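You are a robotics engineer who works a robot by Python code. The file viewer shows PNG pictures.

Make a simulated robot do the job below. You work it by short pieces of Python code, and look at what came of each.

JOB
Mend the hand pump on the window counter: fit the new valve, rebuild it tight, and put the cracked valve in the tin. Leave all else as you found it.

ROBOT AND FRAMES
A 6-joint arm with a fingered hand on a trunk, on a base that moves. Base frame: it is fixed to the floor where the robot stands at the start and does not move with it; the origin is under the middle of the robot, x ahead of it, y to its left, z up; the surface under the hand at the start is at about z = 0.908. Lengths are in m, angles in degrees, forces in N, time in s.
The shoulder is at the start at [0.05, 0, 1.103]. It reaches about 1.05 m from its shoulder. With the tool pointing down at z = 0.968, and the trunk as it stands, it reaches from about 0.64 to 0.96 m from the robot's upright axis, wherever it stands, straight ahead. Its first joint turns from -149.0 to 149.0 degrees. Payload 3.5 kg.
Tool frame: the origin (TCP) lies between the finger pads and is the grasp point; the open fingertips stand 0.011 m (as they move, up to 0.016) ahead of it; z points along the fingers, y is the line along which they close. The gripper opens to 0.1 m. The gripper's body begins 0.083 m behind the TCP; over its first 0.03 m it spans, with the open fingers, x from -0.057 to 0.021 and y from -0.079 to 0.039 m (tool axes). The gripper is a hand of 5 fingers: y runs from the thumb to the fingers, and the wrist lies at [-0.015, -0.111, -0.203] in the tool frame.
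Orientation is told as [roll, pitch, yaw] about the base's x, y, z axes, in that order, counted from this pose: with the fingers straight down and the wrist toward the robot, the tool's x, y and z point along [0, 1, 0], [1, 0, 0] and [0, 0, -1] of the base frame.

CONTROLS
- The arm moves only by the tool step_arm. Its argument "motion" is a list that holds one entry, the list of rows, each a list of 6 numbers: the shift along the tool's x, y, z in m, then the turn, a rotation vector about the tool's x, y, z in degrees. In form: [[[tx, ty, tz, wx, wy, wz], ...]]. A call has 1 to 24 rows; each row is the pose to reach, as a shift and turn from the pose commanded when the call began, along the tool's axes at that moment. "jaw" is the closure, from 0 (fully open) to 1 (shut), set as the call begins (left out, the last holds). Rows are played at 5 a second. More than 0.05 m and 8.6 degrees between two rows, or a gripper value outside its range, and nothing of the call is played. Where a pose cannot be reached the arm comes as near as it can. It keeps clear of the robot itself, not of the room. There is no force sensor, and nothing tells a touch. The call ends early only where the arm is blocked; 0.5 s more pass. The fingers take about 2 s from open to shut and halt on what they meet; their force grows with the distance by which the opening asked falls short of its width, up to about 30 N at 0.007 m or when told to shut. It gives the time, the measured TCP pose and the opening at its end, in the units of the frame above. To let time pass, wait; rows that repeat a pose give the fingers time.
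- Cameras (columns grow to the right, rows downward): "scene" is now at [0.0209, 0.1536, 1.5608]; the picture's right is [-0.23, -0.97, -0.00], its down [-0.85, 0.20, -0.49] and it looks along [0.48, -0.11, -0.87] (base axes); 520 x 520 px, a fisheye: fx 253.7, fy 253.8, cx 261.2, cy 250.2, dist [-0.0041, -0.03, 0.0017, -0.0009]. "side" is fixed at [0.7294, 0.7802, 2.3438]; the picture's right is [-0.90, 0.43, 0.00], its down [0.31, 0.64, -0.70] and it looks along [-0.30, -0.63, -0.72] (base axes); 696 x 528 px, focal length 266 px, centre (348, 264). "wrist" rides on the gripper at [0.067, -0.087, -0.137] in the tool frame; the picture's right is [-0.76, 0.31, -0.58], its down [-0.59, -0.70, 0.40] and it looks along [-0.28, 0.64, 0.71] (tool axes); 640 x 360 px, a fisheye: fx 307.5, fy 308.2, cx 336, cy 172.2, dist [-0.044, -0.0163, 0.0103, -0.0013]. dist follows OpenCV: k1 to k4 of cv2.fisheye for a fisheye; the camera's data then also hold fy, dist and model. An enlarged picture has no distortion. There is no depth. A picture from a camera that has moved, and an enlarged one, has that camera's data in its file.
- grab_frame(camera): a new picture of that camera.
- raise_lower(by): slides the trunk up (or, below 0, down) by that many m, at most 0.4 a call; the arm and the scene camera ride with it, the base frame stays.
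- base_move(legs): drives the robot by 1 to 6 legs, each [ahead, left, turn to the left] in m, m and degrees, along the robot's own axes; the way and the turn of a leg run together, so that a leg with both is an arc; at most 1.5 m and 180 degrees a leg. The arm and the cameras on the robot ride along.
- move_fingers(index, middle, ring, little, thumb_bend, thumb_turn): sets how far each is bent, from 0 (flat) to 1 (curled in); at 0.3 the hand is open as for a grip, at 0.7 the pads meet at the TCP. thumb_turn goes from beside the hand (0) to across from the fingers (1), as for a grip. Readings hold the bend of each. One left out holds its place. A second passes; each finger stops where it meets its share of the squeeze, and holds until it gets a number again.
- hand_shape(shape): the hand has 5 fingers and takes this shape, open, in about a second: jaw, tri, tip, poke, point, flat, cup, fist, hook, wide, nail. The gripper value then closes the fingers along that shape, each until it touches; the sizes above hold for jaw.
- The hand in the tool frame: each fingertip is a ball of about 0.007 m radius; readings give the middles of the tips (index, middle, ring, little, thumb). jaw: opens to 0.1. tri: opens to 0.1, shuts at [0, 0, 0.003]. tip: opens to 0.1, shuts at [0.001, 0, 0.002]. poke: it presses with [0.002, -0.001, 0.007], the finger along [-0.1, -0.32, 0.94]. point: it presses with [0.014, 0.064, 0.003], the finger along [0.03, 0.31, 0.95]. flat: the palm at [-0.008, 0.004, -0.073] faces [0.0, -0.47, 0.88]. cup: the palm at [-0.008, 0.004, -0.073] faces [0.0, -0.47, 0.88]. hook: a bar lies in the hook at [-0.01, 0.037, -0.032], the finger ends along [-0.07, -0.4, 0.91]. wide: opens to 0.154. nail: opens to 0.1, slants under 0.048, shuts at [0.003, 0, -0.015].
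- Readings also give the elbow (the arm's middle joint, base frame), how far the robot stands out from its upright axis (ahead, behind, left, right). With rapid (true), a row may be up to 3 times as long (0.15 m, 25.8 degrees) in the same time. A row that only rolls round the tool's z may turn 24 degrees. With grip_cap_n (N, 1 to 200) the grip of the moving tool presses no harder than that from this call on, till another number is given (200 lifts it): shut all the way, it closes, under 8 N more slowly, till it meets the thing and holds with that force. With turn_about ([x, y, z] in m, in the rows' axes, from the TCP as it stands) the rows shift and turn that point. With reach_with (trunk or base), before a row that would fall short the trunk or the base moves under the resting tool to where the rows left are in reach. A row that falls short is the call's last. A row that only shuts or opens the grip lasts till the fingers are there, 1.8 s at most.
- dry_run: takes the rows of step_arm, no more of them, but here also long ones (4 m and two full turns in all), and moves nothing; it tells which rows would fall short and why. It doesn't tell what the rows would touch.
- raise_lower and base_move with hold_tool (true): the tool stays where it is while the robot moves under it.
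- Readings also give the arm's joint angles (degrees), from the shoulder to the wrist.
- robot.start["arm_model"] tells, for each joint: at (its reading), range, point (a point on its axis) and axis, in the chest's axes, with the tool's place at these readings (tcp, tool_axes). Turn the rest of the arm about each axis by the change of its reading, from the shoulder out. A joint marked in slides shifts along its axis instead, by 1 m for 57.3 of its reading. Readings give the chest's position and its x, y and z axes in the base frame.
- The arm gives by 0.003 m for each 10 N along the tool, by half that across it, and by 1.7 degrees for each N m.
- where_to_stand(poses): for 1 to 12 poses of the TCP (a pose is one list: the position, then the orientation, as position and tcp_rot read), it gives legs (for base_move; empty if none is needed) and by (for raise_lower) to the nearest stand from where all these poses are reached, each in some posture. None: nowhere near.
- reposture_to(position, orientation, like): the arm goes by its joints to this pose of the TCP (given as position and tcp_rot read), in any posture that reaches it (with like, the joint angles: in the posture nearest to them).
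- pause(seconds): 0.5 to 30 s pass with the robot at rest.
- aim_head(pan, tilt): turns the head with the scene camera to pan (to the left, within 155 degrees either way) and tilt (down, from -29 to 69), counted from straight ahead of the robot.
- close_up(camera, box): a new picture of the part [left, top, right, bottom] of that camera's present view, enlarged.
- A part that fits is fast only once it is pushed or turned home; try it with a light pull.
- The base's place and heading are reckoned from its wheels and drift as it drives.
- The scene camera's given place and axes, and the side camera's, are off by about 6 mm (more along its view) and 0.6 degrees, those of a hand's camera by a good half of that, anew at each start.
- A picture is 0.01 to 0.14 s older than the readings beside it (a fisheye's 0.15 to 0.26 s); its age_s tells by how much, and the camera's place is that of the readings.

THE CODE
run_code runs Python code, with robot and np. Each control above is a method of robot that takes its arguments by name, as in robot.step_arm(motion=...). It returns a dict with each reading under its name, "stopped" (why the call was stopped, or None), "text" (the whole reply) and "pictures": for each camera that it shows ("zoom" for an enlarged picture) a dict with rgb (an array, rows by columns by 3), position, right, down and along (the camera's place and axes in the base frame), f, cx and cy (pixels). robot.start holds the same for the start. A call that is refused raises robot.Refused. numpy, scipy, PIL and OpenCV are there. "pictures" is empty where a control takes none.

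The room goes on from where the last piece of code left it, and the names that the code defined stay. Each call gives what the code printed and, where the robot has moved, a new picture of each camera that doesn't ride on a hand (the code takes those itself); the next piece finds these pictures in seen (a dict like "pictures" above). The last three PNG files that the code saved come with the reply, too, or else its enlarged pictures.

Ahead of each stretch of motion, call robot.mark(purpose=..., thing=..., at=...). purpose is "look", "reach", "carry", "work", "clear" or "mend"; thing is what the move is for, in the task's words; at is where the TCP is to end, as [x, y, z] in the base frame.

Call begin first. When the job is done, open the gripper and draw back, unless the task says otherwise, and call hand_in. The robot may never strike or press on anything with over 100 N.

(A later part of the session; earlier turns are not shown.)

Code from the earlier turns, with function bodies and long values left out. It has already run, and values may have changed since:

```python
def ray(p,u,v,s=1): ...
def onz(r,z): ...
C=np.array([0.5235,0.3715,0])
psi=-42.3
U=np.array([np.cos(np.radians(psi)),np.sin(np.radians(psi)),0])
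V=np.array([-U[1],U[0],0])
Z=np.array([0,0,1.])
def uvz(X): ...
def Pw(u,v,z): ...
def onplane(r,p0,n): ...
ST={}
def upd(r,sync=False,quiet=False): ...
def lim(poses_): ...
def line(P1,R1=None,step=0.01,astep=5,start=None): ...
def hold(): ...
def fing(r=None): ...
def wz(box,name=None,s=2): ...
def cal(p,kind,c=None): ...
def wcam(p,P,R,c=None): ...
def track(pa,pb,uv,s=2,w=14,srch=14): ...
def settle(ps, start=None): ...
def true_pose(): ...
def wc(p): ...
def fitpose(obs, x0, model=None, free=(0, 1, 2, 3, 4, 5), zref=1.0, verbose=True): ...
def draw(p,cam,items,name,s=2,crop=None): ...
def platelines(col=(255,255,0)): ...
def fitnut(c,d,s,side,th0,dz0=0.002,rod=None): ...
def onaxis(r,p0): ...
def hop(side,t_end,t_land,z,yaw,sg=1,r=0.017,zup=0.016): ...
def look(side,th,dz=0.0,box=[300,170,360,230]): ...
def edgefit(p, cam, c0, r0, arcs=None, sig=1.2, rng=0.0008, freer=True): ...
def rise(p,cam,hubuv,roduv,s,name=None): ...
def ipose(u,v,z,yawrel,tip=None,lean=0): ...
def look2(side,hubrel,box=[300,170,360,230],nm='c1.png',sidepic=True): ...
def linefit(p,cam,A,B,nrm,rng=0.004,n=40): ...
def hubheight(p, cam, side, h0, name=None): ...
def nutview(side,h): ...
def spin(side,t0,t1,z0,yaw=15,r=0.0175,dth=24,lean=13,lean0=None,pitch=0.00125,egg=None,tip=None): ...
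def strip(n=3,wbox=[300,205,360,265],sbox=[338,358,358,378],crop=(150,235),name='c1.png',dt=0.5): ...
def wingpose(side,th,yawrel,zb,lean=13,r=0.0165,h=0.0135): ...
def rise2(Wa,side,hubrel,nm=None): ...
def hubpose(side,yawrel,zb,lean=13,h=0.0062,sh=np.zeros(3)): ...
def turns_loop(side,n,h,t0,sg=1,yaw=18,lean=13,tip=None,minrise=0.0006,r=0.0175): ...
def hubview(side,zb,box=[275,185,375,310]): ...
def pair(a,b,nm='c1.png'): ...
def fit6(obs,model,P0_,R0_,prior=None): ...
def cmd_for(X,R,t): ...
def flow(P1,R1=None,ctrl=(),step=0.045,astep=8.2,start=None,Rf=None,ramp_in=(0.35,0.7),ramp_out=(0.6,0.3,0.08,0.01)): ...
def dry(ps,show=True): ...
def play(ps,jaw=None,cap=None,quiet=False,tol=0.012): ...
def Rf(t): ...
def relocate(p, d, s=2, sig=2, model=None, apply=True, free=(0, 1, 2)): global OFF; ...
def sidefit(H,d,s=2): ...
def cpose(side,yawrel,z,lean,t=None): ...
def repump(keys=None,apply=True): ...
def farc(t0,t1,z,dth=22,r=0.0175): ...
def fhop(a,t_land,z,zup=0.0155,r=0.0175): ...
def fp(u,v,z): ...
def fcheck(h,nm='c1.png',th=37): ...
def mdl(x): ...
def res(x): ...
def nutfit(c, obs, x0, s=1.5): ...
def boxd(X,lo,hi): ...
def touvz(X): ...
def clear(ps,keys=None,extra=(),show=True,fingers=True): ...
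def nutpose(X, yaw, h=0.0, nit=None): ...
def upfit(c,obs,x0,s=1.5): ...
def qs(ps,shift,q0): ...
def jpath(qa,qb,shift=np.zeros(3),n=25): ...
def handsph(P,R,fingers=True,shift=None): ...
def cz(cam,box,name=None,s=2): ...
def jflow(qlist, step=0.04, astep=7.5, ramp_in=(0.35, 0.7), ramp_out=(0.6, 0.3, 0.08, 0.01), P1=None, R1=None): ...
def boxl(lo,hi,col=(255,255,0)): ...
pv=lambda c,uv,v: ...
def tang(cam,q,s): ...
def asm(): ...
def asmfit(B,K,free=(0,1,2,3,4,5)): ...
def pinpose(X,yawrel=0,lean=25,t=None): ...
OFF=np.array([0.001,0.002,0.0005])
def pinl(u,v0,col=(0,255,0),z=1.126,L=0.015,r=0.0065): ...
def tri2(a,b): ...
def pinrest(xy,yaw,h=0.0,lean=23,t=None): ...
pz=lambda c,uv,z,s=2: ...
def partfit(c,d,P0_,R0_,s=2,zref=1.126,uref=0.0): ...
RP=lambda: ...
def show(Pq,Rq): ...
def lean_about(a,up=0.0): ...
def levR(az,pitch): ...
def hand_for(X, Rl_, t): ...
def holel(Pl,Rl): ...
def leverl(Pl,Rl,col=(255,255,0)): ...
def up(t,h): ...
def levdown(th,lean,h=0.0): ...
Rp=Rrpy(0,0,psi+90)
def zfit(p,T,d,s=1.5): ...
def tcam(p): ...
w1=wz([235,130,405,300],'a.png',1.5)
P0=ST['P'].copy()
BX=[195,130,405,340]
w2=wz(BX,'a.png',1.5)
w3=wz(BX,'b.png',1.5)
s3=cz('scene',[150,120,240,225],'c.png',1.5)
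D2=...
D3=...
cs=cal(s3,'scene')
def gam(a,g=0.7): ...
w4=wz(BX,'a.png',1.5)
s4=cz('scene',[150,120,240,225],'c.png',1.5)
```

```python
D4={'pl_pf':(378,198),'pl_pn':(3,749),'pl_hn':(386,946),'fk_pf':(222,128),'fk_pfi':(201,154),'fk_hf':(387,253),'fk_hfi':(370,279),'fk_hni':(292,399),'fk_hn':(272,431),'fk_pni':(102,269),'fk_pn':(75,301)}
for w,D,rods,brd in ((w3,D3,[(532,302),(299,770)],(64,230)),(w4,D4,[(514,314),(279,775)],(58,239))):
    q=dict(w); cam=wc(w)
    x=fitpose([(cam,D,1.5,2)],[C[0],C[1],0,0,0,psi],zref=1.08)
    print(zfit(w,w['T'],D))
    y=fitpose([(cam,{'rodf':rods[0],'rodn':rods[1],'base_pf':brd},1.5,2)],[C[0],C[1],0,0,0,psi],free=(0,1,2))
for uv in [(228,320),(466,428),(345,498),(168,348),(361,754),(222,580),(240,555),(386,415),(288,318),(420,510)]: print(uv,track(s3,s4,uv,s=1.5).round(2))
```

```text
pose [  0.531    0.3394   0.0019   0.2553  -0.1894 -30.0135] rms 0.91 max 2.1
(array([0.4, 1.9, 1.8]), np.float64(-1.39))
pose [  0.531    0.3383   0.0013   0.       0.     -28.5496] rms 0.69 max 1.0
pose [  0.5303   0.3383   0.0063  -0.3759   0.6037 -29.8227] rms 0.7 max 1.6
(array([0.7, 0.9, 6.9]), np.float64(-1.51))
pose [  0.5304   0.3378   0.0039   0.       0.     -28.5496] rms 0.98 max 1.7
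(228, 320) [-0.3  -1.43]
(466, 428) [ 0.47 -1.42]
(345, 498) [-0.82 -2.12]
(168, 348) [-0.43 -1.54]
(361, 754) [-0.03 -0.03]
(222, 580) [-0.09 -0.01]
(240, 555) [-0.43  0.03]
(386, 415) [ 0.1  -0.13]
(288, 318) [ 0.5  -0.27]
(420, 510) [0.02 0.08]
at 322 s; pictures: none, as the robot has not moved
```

```python
robot.mark(purpose='mend',thing='piston rod',at=(P0+Z*0.009).round(3).tolist())
play([(P0+Z*h,Rp) for h in (0.056,0.044,0.03,0.018,0.01,0.0065,0.006)]); fing()
upd(robot.hand_shape(shape='tip')); fing()
wA=wz([215,130,405,320],'a.png',1.5); wA['T']=true_pose()
```

```text
t 323.7 stop None pos [0.5262 0.3368 1.1331] rpy [0.0, -0.5, 62.0] gap 0.0 err mm [-2.6  0.8  6.2] deg [ 0.44 -0.24  0.55] q [-18.8 101.    0.   10.4   5.9 -64.   -9.4] chest z 1.2098
gap 0.0 bend [0.75, 0.68, 1.0, 1.0, 0.7, 1.0] tips [[6.4, -3.1, -1.5], [-8.1, 7.1, 6.2], [-23.0, -19.9, -54.3], [-31.9, -16.7, -62.0], [2.7, -5.4, 4.4]]
t 324.6 stop None pos [0.5319 0.3416 1.1259] rpy [0.2, 0.0, 61.9] gap 0.1001 err mm [ 3.1  5.6 -1. ] deg [0.09 0.18 0.45] q [-18.7 100.5   0.   10.5   5.9 -63.7  -9.3] chest z 1.2086
gap 0.1001 bend [0.34, 0.81, 0.97, 0.99, 0.3, 1.0] tips [[1.3, 52.0, 1.3], [-9.6, -2.1, -16.7], [-23.5, -18.3, -45.7], [-33.2, -16.8, -53.5], [0.4, -52.1, 6.0]]
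at 325 s; pictures: scene, side, a.png
```

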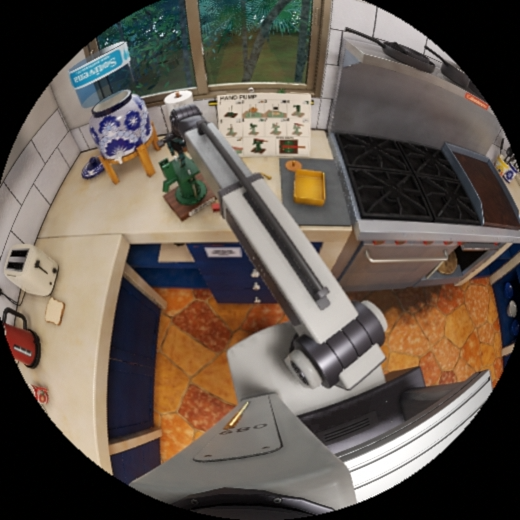

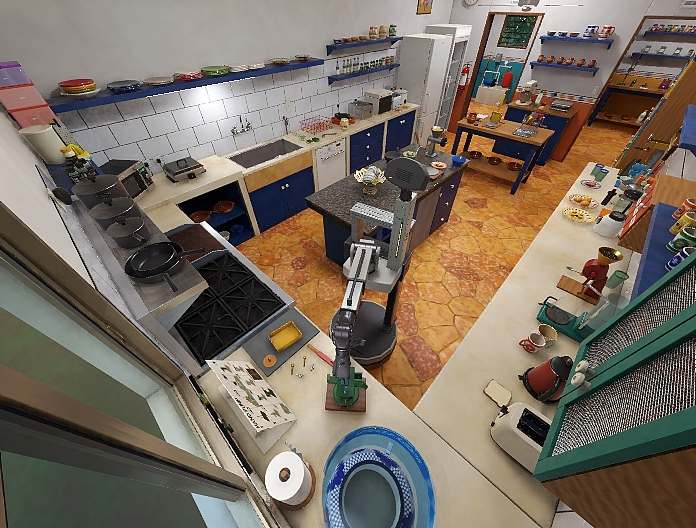

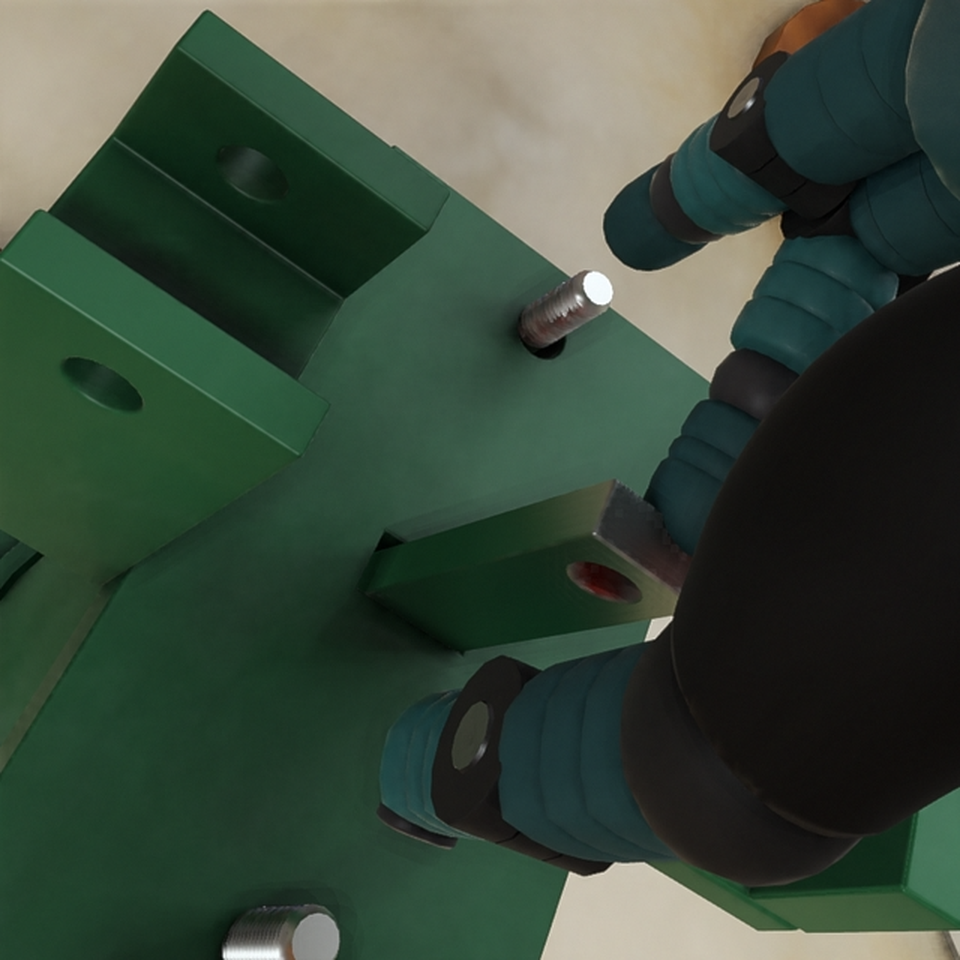

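```python
s5=cz('scene',[150,120,240,225])
for uv in [(361,754),(222,580),(386,415),(288,318)]: print(uv,track(s4,s5,uv,s=1.5).round(2))
Pg,_=cmd_for(Pw(0.0,0.0005,1.1262),Rp,np.array([0.001,0,0.002])); print(Pg-ST['P'])
play([(Pg+Z*0.003,Rp),(Pg+Z*0.003,Rp),(Pg+Z*0.001,Rp),(Pg,Rp),(Pg,Rp)],jaw=0.74); fing()
s6=cz('scene',[150,120,240,225],'b.png',1.5)
for uv in [(361,754),(222,580),(386,415),(288,318)]: print(uv,track(s4,s6,uv,s=1.5).round(2))
wA=wz([215,130,405,320],'a.png',1.5); wA['T']=true_pose()
```

```text
(361, 754) [ 0.72 -0.11]
(222, 580) [ 0.31 -0.03]
(386, 415) [ 1.37 -0.2 ]
(288, 318) [9.21 5.74]
[ 0.0009 -0.0009  0.0022]
t 326.1 stop None pos [0.5287 0.3348 1.1281] rpy [0.1, 0.1, 61.7] gap 0.0331 err mm [-1.  -0.3 -1. ] deg [-0.04  0.14  0.25] q [-18.7 100.6   0.   10.3   5.7 -64.   -9. ] chest z 1.2093
gap 0.0331 bend [0.56, 0.91, 0.93, 0.96, 0.52, 1.0] tips [[-0.4, 22.0, 4.8], [-9.9, -11.9, -32.5], [-23.3, -17.0, -40.6], [-33.4, -16.4, -49.1], [-0.7, -26.8, 2.7]]
(361, 754) [-0.26  0.2 ]
(222, 580) [-0.1  0.9]
(386, 415) [-0.47  0.64]
(288, 318) [-12.12   9.27]
at 326 s; pictures: scene, side, b.png, a.png
```

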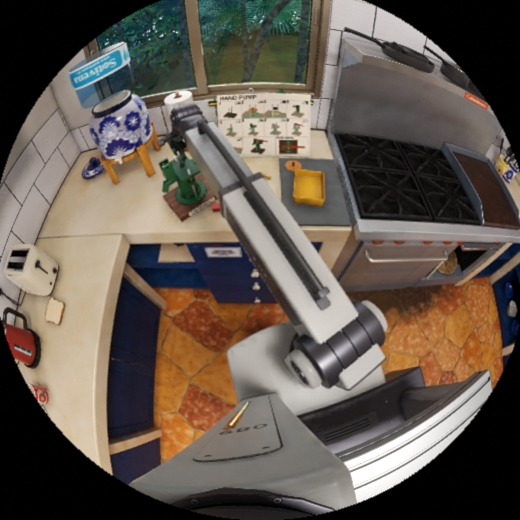

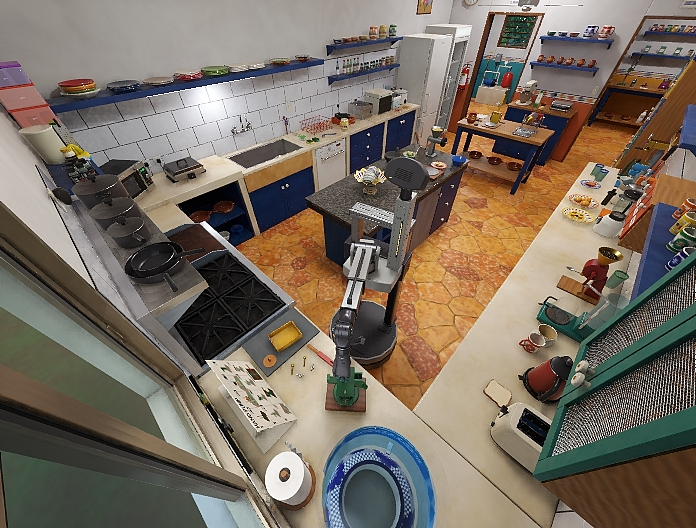

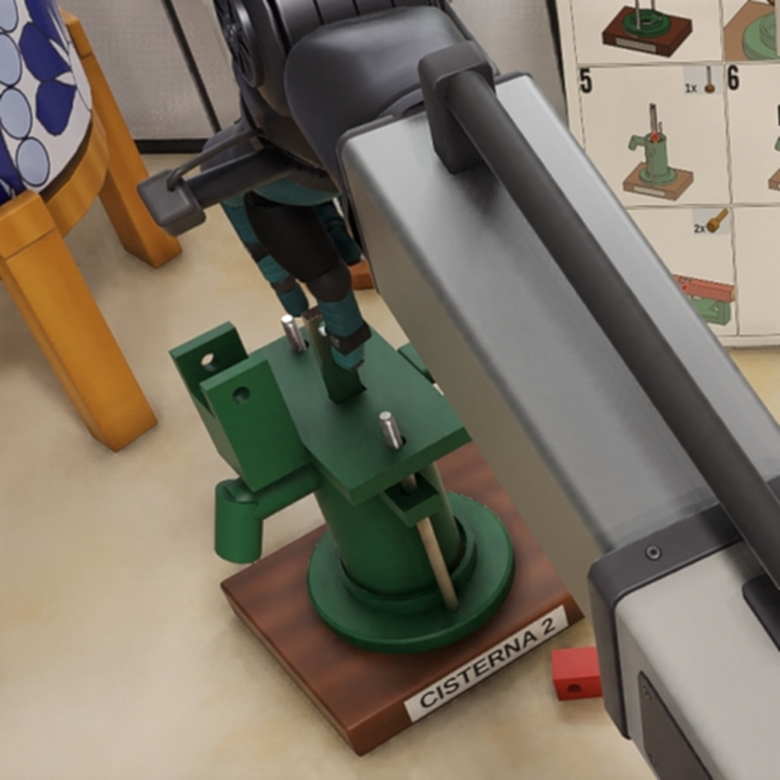

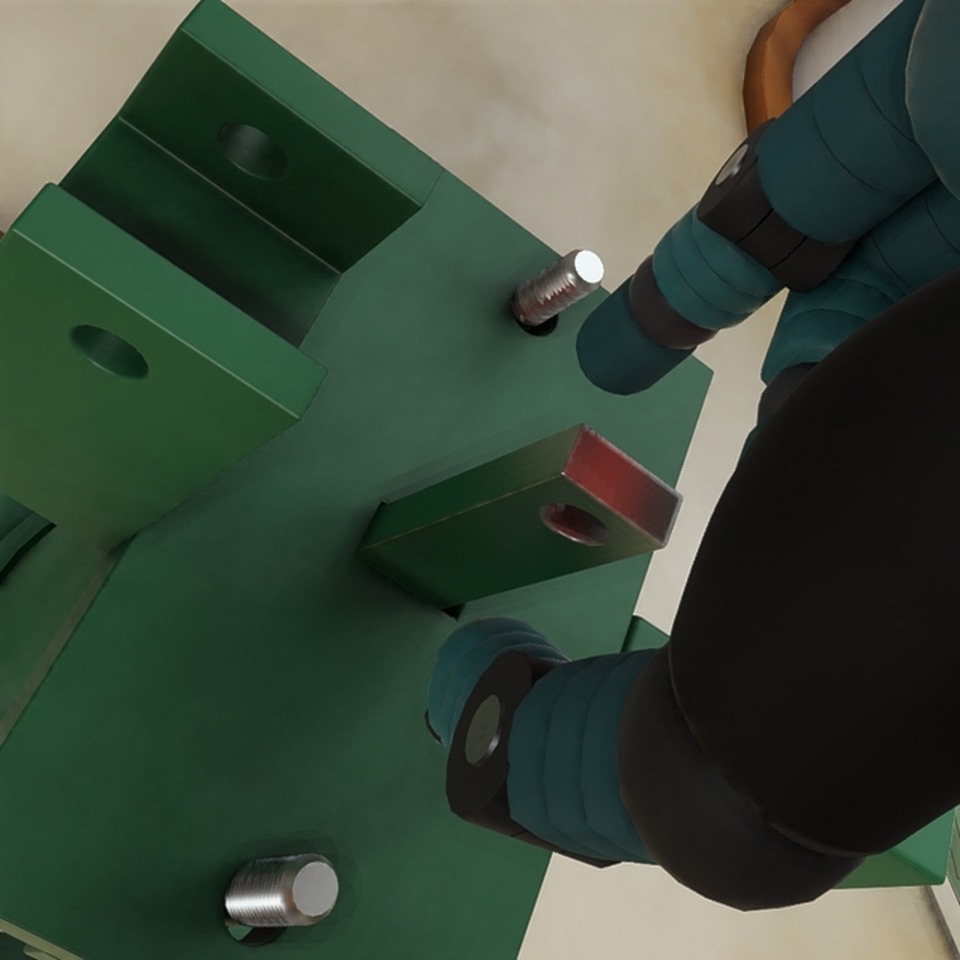

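```python
cam=wc(wA)
print([ (uvz(onz(ray(cam,*uv,1.5),1.0984))*1000).round(1) for uv in [(588,267),(315,888)]])
Q=np.array([uvz(onz(ray(cam,*uv,1.5),1.1355)) for uv in [(584,424),(562,473),(683,498),(664,547)]]); print((Q*1000).round(1)); rc=Q.mean(0)
H=uvz(onplane(ray(cam,575,523,1.5),Pw(0,Q[[1,3],1].mean(),1.12),V)); print(H)
Pg,_=cmd_for(Pw(rc[0],rc[1],H[2]),Rp,np.array([0.0003,-0.001,0.003])); print(Pg-ST['P'])
if np.linalg.norm(Pg-ST['P'])<0.004:
    play([(Pg,Rp)],jaw=1.0,cap=200); fing()
    play(hold()); fing()
    wB=wz([255,130,405,280],'a.png',1.5)
```

```text
[array([   1.2,   52.3, 1098.4]), array([   1.1,  -51.4, 1098.4])]
[[  -5.6    1.8 1135.5]
 [  -5.9   -5.9 1135.5]
 [  11.6    1.3 1135.5]
 [  11.2   -6.3 1135.5]]
[ 0.0022 -0.0061  1.1274]
[ 0.001  -0.0025  0.0022]
t 326.9 stop None pos [0.5305 0.3324 1.1294] rpy [0.1, 0.1, 61.7] gap 0.0159 err mm [-0.2 -0.2 -1.9] deg [-0.04  0.14  0.25] q [-18.4 100.8   0.   10.3   5.9 -64.3  -9.3] chest z 1.2093
gap 0.0159 bend [0.65, 0.91, 0.94, 0.96, 0.63, 1.0] tips [[0.9, 13.0, 3.5], [-9.9, -11.9, -32.5], [-23.0, -17.4, -40.9], [-33.4, -16.4, -49.1], [0.0, -17.2, 3.3]]
t 327.7 stop None pos [0.5303 0.3325 1.1293] rpy [0.1, 0.1, 61.7] gap 0.0107 err mm [-0.4 -0.1 -2. ] deg [-0.04  0.14  0.25] q [-18.4 100.8   0.   10.3   5.8 -64.3  -9.3] chest z 1.2093
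gap 0.0107 bend [0.63, 0.91, 0.94, 0.96, 0.69, 1.0] tips [[1.1, 16.1, 2.9], [-9.9, -11.9, -32.5], [-23.0, -17.4, -40.9], [-33.4, -16.4, -49.1], [-0.4, -11.0, 3.6]]
at 328 s; pictures: scene, side, a.png
```

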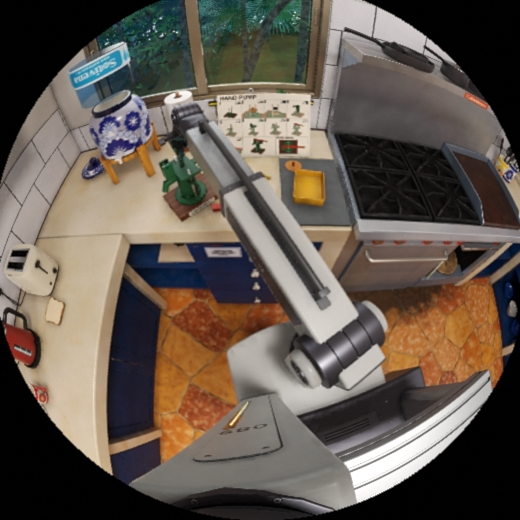

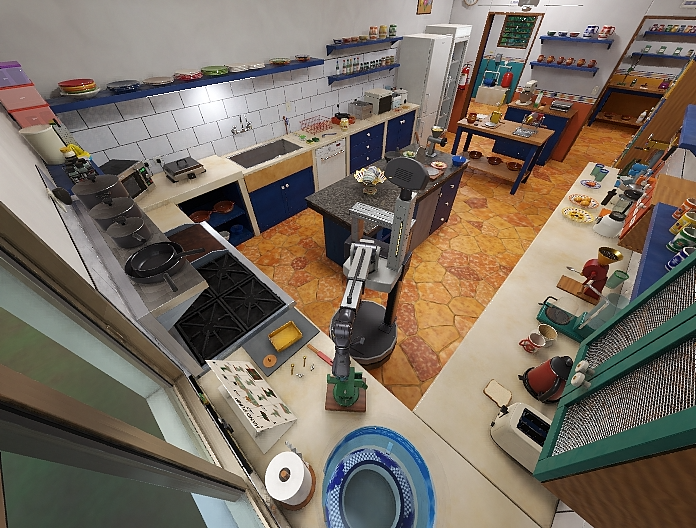

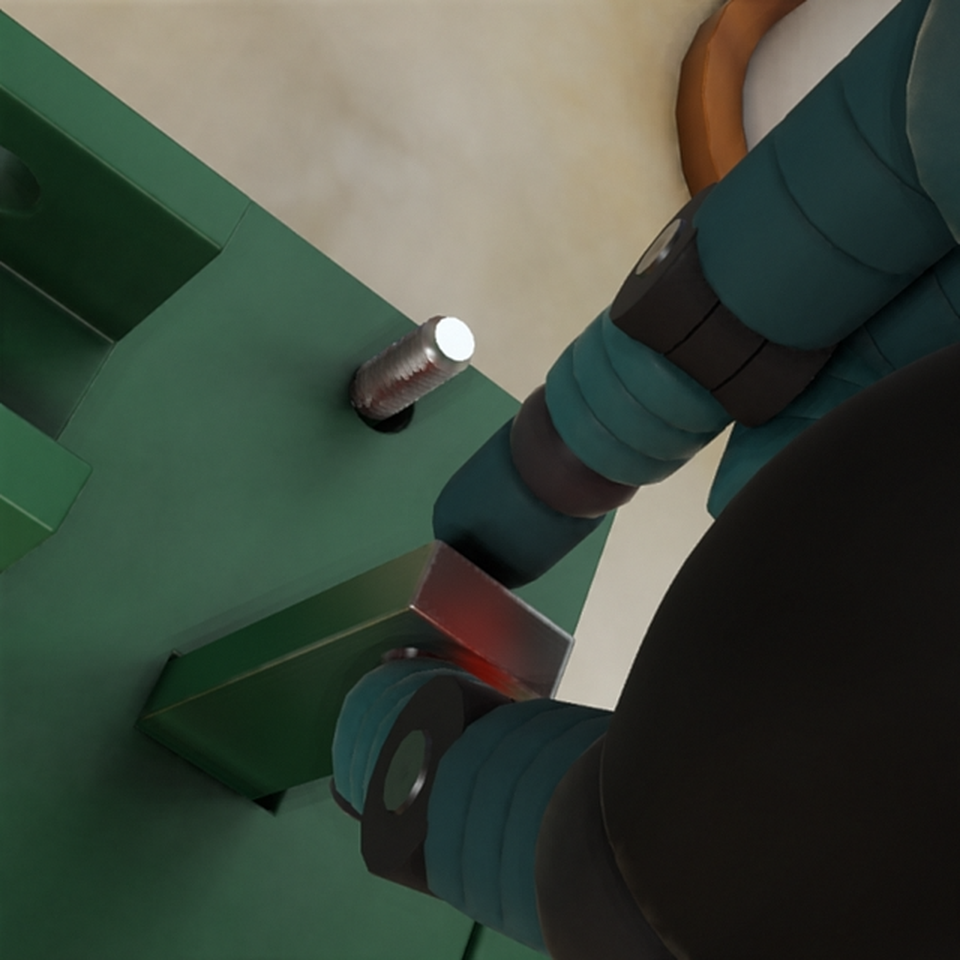

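```python
play(hold(),jaw=1.0); fing()
wB=wz([255,130,405,280],'a.png',1.5)
```

```text
t 328.8 stop None pos [0.5304 0.3326 1.1293] rpy [0.1, 0.1, 61.7] gap 0.0184 err mm [-0.3  0.  -2. ] deg [-0.04  0.14  0.25] q [-18.4 100.8   0.   10.3   5.8 -64.3  -9.3] chest z 1.2093
gap 0.0184 bend [0.68, 0.91, 0.94, 0.96, 0.66, 1.0] tips [[1.2, 11.0, 1.9], [-9.9, -11.9, -32.5], [-23.0, -17.4, -40.9], [-33.4, -16.4, -49.1], [-0.1, -13.0, 3.2]]
at 329 s; pictures: scene, side, a.png
```

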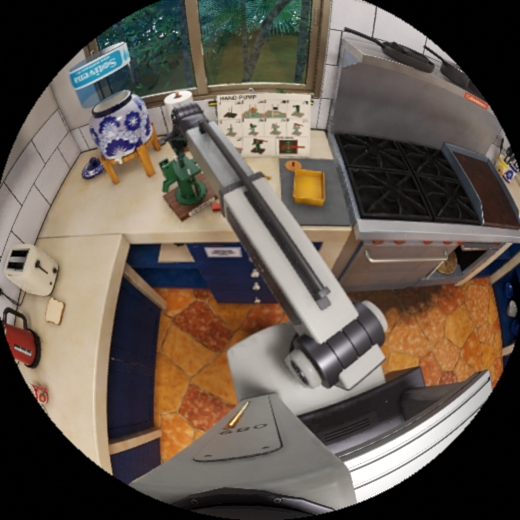

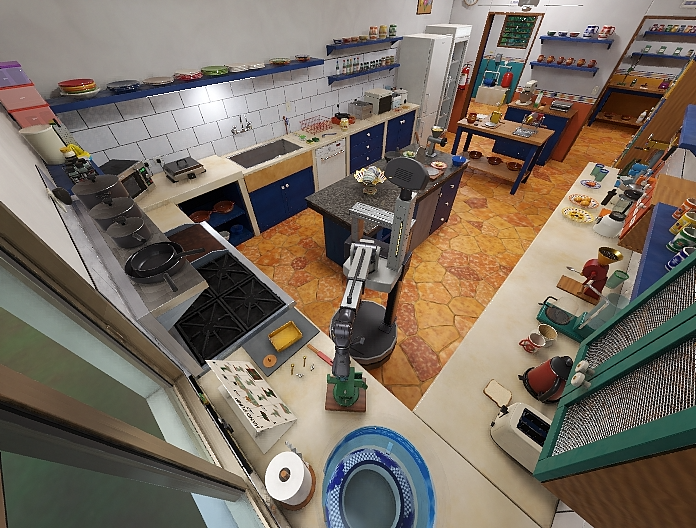

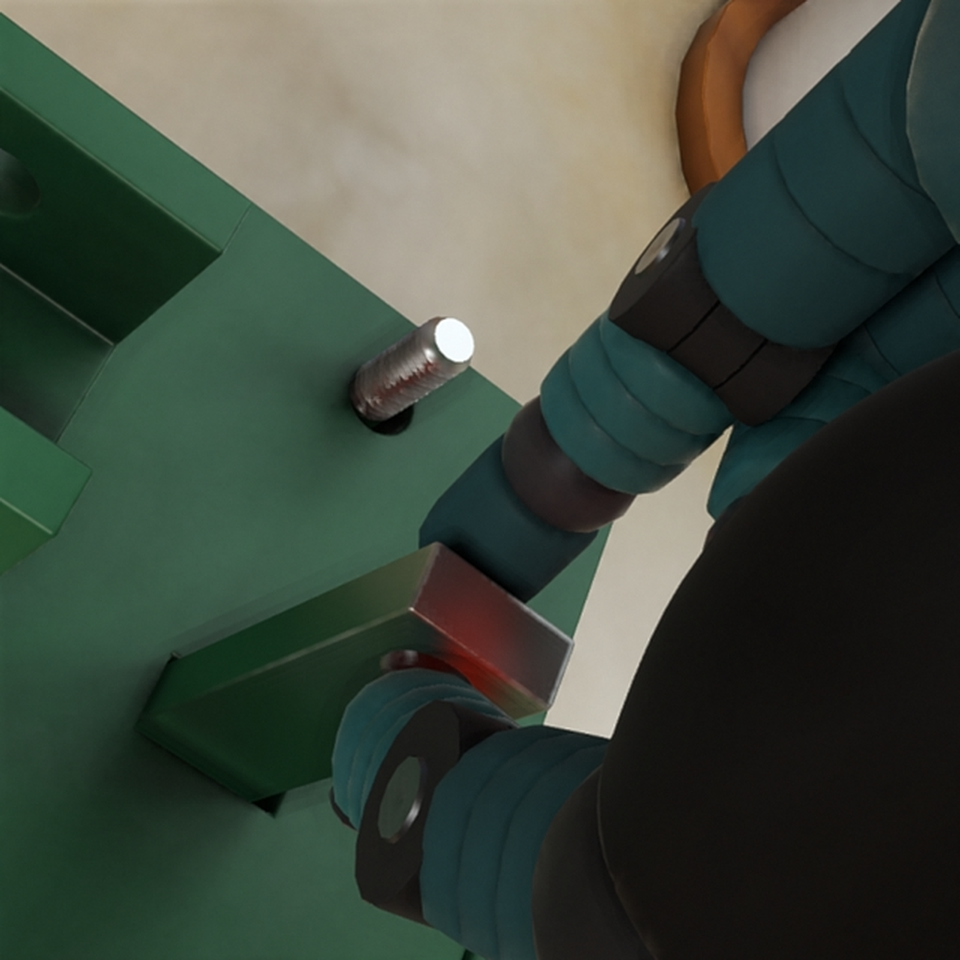

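```python
upd(robot.move_fingers(index=0.6,thumb_bend=0.6,thumb_turn=0.95)); fing()
wB=wz([255,130,405,280],'a.png',1.5); wB['T']=true_pose()
t_=np.array(ST['r']['fingertips']); print((t_[0]+t_[4])/2)
```

```text
t 332.1 stop None pos [0.5304 0.3326 1.1293] rpy [0.1, 0.1, 61.7] gap 0.0261 err mm [-0.3  0.  -2. ] deg [-0.04  0.14  0.25] q [-18.4 100.8   0.   10.3   5.8 -64.3  -9.3] chest z 1.2093
gap 0.0261 bend [0.6, 0.91, 0.94, 0.96, 0.61, 0.97] tips [[5.8, 19.7, 3.9], [-9.9, -11.9, -32.5], [-23.0, -17.4, -40.9], [-33.4, -16.4, -49.1], [6.7, -22.4, 4.2]]
[ 0.0063 -0.0014  0.004 ]
at 332 s; pictures: scene, side, a.png
```

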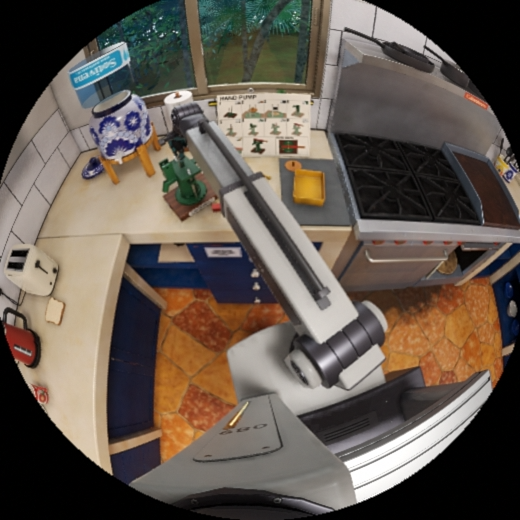

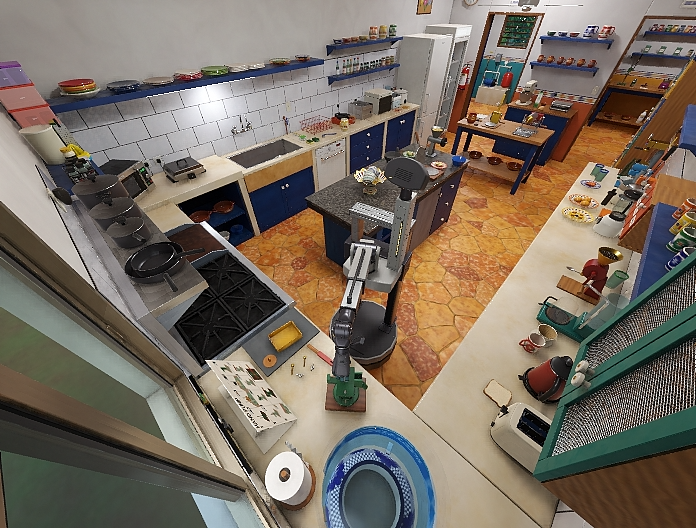

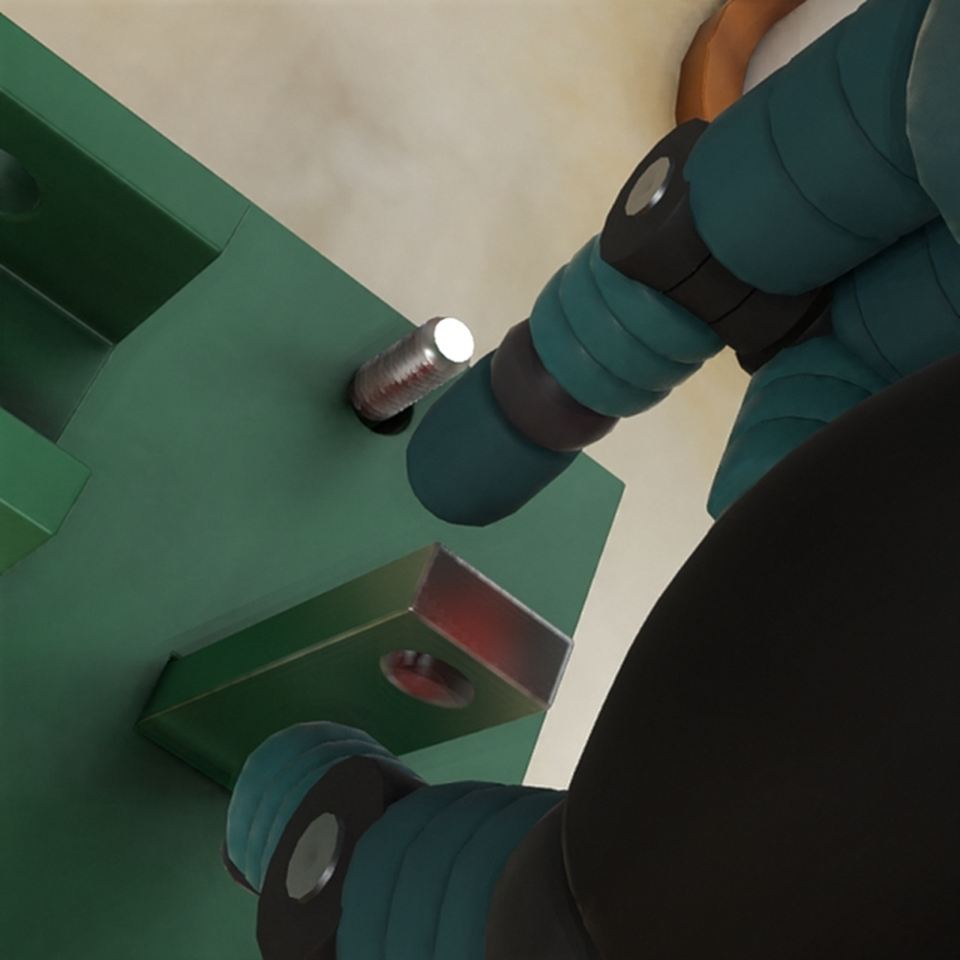

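```python
cam=wc(wB)
print([ (uvz(onz(ray(cam,*uv,1.5),1.0984))*1000).round(1) for uv in [(454,339)]])
Q=np.array([uvz(onz(ray(cam,*uv,1.5),1.1355)) for uv in [(437,542),(412,608),(574,641),(549,707)]]); print((Q*1000).round(1)); rc=Q.mean(0)
H=uvz(onplane(ray(cam,427,678,1.5),Pw(0,Q[[1,3],1].mean(),1.12),V)); print(H)
Pg,_=cmd_for(Pw((rc[0]+H[0])/2,rc[1],1.1265),Rp,np.array([0.0056,0.0,0.0025])); print(Pg-ST['P'])
play(settle(line(Pg,Rp,step=0.01))); e0=ST['Pm']-ST['P']
upd(robot.move_fingers(index=0.82,thumb_bend=0.78,thumb_turn=0.95)); fing()
print('pushed u,v,z',(RP().T@(ST['Pm']-ST['P']-e0)*1000).round(1))
wB=wz([255,130,405,280],'a.png',1.5); wB['T']=true_pose()
```

```text
[array([   0.7,   52.8, 1098.4])]
[[  -6.6    2.2 1135.5]
 [  -6.3   -5.2 1135.5]
 [  10.8    2.1 1135.5]
 [  10.6   -5.5 1135.5]]
[ 0.0017 -0.0054  1.1268]
[ 0.0037 -0.0024 -0.0014]
t 332.8 stop None pos [0.5333 0.3297 1.1278] rpy [0.1, 0.1, 61.7] gap 0.0261 err mm [-1.1 -0.4 -2.1] deg [-0.04  0.14  0.25] q [-18.  100.7   0.   10.2   6.1 -64.2  -9.7] chest z 1.2093
t 334.1 stop None pos [0.5329 0.3292 1.1258] rpy [0.2, 0.0, 61.9] gap 0.0001 err mm [-1.5 -0.9 -4.1] deg [0.09 0.18 0.45] q [-18.1 100.6   0.   10.2   6.2 -64.1  -9.9] chest z 1.2092
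gap 0.0001 bend [0.69, 0.91, 0.94, 0.96, 0.74, 1.0] tips [[0.8, 11.5, 2.3], [-9.9, -11.9, -32.5], [-23.0, -17.4, -40.9], [-33.4, -16.4, -49.1], [6.6, 1.0, 0.2]]
pushed u,v,z [-0.1 -0.6 -2. ]
at 334 s; pictures: scene, side, a.png
```

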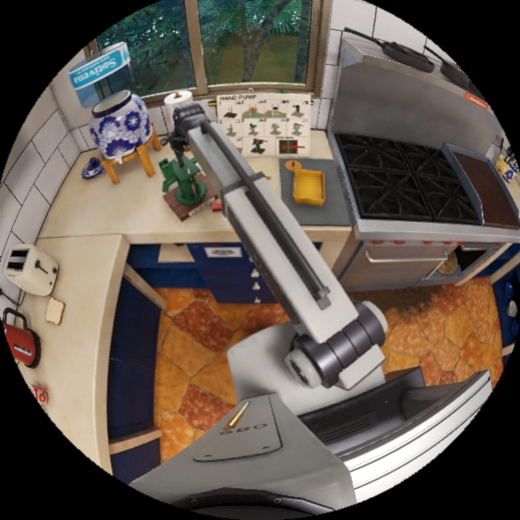

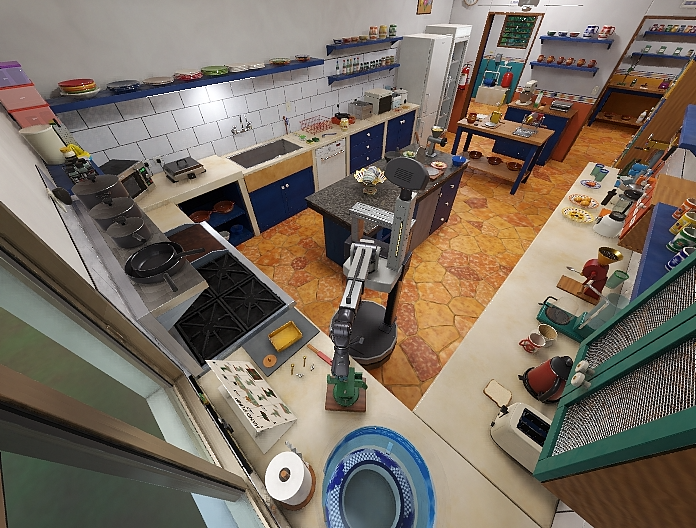

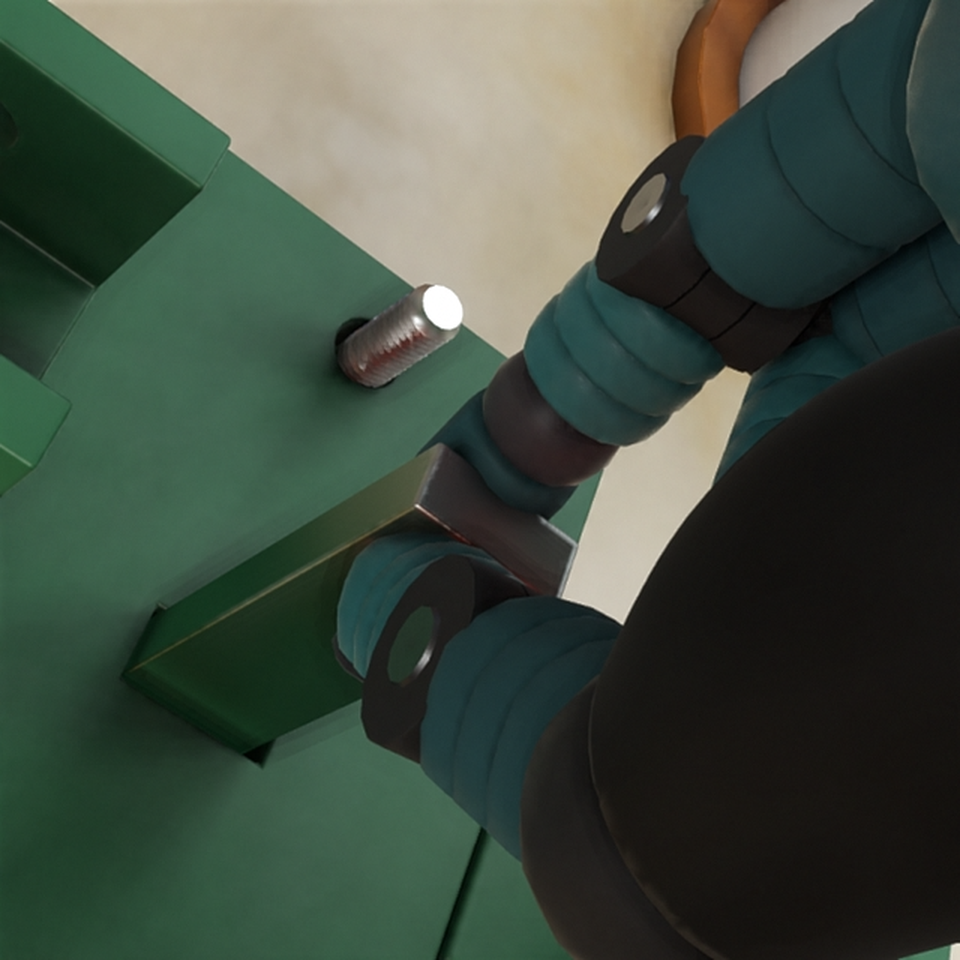

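```python
c=wcam(wB,np.zeros(3),np.eye(3))
for zz in (-0.006,-0.008,-0.010): print(zz,[(onz(ray(c,*uv,1.5),zz)*1000).round(1) for uv in [(441,443),(417,505),(578,545)]])
cam=wc(wB); print([(uvz(onz(ray(cam,*uv,1.5),1.1365))*1000).round(1) for uv in [(441,443),(417,505),(578,545)]],(uvz(onz(ray(cam,441,306,1.5),1.0984))*1000).round(1))
P0=ST['P']-V*0.0035-U*0.002; BX=[195,130,405,340]
robot.mark(purpose='work',thing='piston with pump head',at=(P0+[0,0,0.1]).round(3).tolist())
play([(P0+Z*h,Rp) for h in (0.004,0.014,0.027,0.04,0.05,0.057,0.0615,0.0638,0.064)]); fing()
w2=wz(BX,'a.png',1.5); w2['T']=true_pose(); s3=cz('scene',[150,120,240,225],'c.png',1.5)
```

```text
-0.006 [array([13.6, 12.3, -6. ]), array([13.4,  4.9, -6. ]), array([-4.1, 12.1, -6. ])]
-0.008 [array([14.4, 10.9, -8. ]), array([14.2,  3.6, -8. ]), array([-3.1, 10.7, -8. ])]
-0.01 [array([ 15.2,   9.4, -10. ]), array([ 15. ,   2.2, -10. ]), array([ -2. ,   9.2, -10. ])]
[array([  -6.8,    9.6, 1136.5]), array([  -6.5,    2.3, 1136.5]), array([  10.8,    9.5, 1136.5])] [   1.2   54.3 1098.4]
t 336.0 stop None pos [0.5314 0.3295 1.1924] rpy [0.0, 0.2, 62.0] gap 0.0001 err mm [ 0.4  1.5 -1.5] deg [-0.18  0.09  0.55] q [-18.1 106.2   0.   11.    5.9 -69.8  -9.3] chest z 1.2099
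gap 0.0001 bend [0.68, 0.91, 0.94, 0.96, 0.75, 0.99] tips [[1.9, 12.7, 1.7], [-9.9, -11.9, -32.5], [-23.0, -17.4, -40.9], [-33.4, -16.4, -49.1], [7.3, -0.1, 0.5]]
at 336 s; pictures: scene, side, a.png, c.png
```

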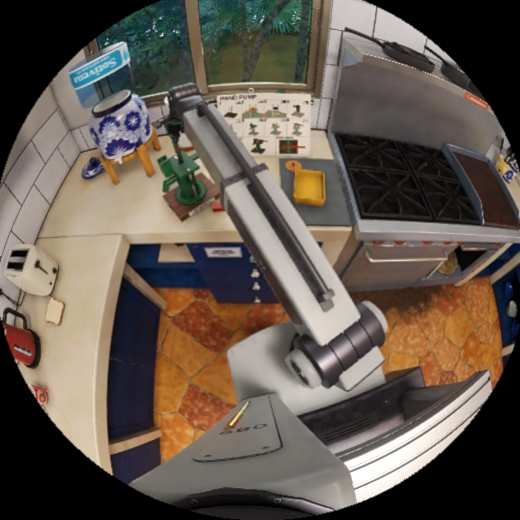

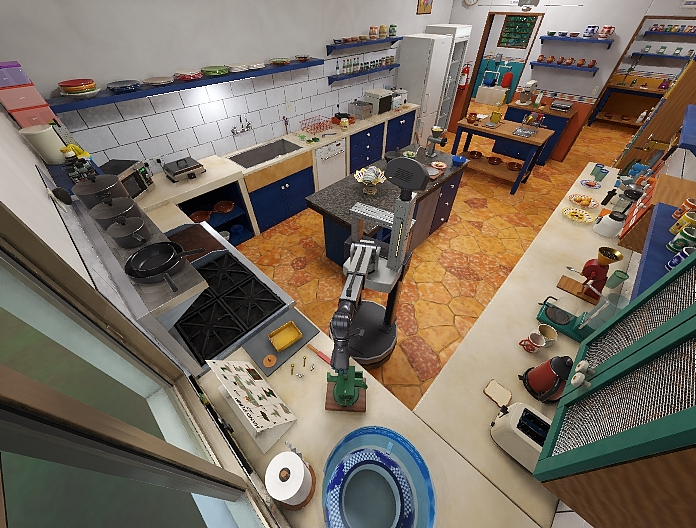

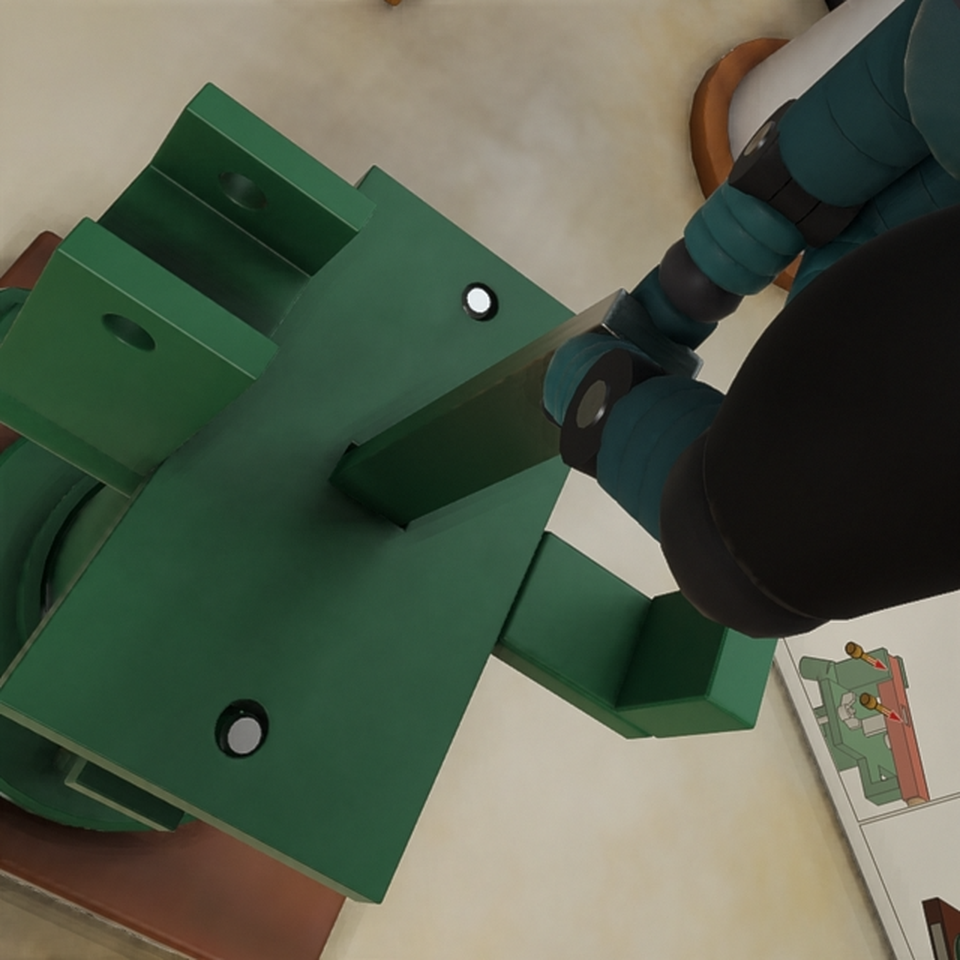

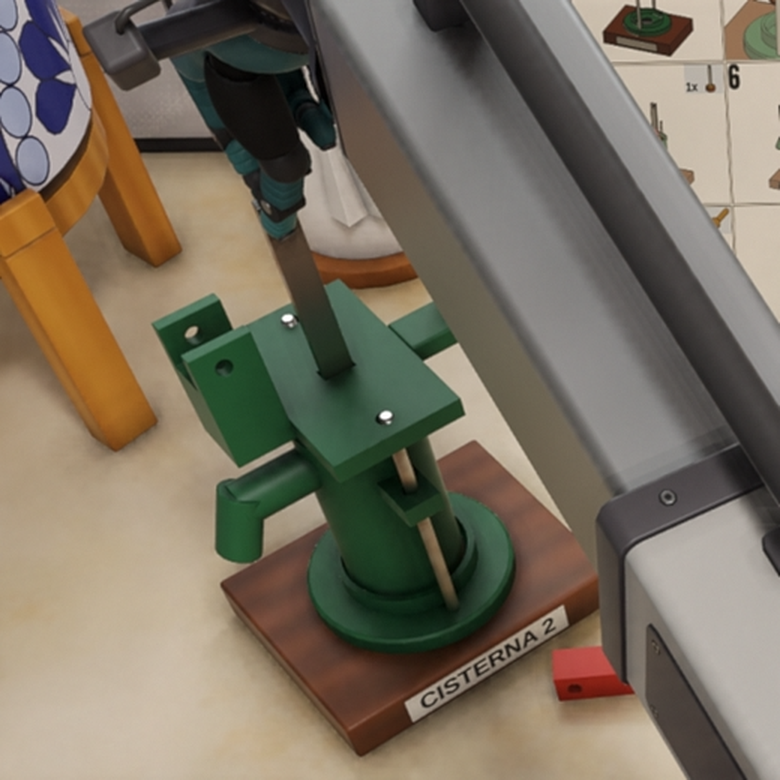

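```python
PHOFF=dict(P=P0.copy(),R=Rp.copy(),OFF=OFF.copy(),w=w2)
ps=[(P0+Z*h,Rp) for h in (0.067,0.074,0.084,0.095,0.105,0.112,0.1148,0.115)]
print(lim(ps)); play(ps); fing()
w3=wz(BX,'a.png',1.5); w3['T']=true_pose(); s4=cz('scene',[150,110,240,215],'c.png',1.5); b=cz('side',[315,345,385,415],'b.png',1.5)
```

```text
([], array([-18.2, 106.5,   0. ,  10.8,   5.4, -73.7,  -8.7]), array([-18.2, 110.4,   0. ,  11.7,   5.5, -69.8,  -8.3]))
t 338.0 stop None pos [0.5304 0.3274 1.2439] rpy [0.1, -0.1, 61.7] gap 0.0087 err mm [-0.6 -0.6 -1. ] deg [0.14 0.04 0.25] q [-18.2 110.3   0.   11.8   5.6 -73.8  -8.5] chest z 1.2102
gap 0.0087 bend [0.74, 0.91, 0.94, 0.96, 0.89, 1.0] tips [[3.8, 1.5, -1.9], [-9.9, -11.9, -32.5], [-23.0, -17.4, -40.9], [-33.4, -16.4, -49.1], [17.2, 18.9, -12.8]]
at 338 s; pictures: scene, side, a.png, c.png, b.png
```

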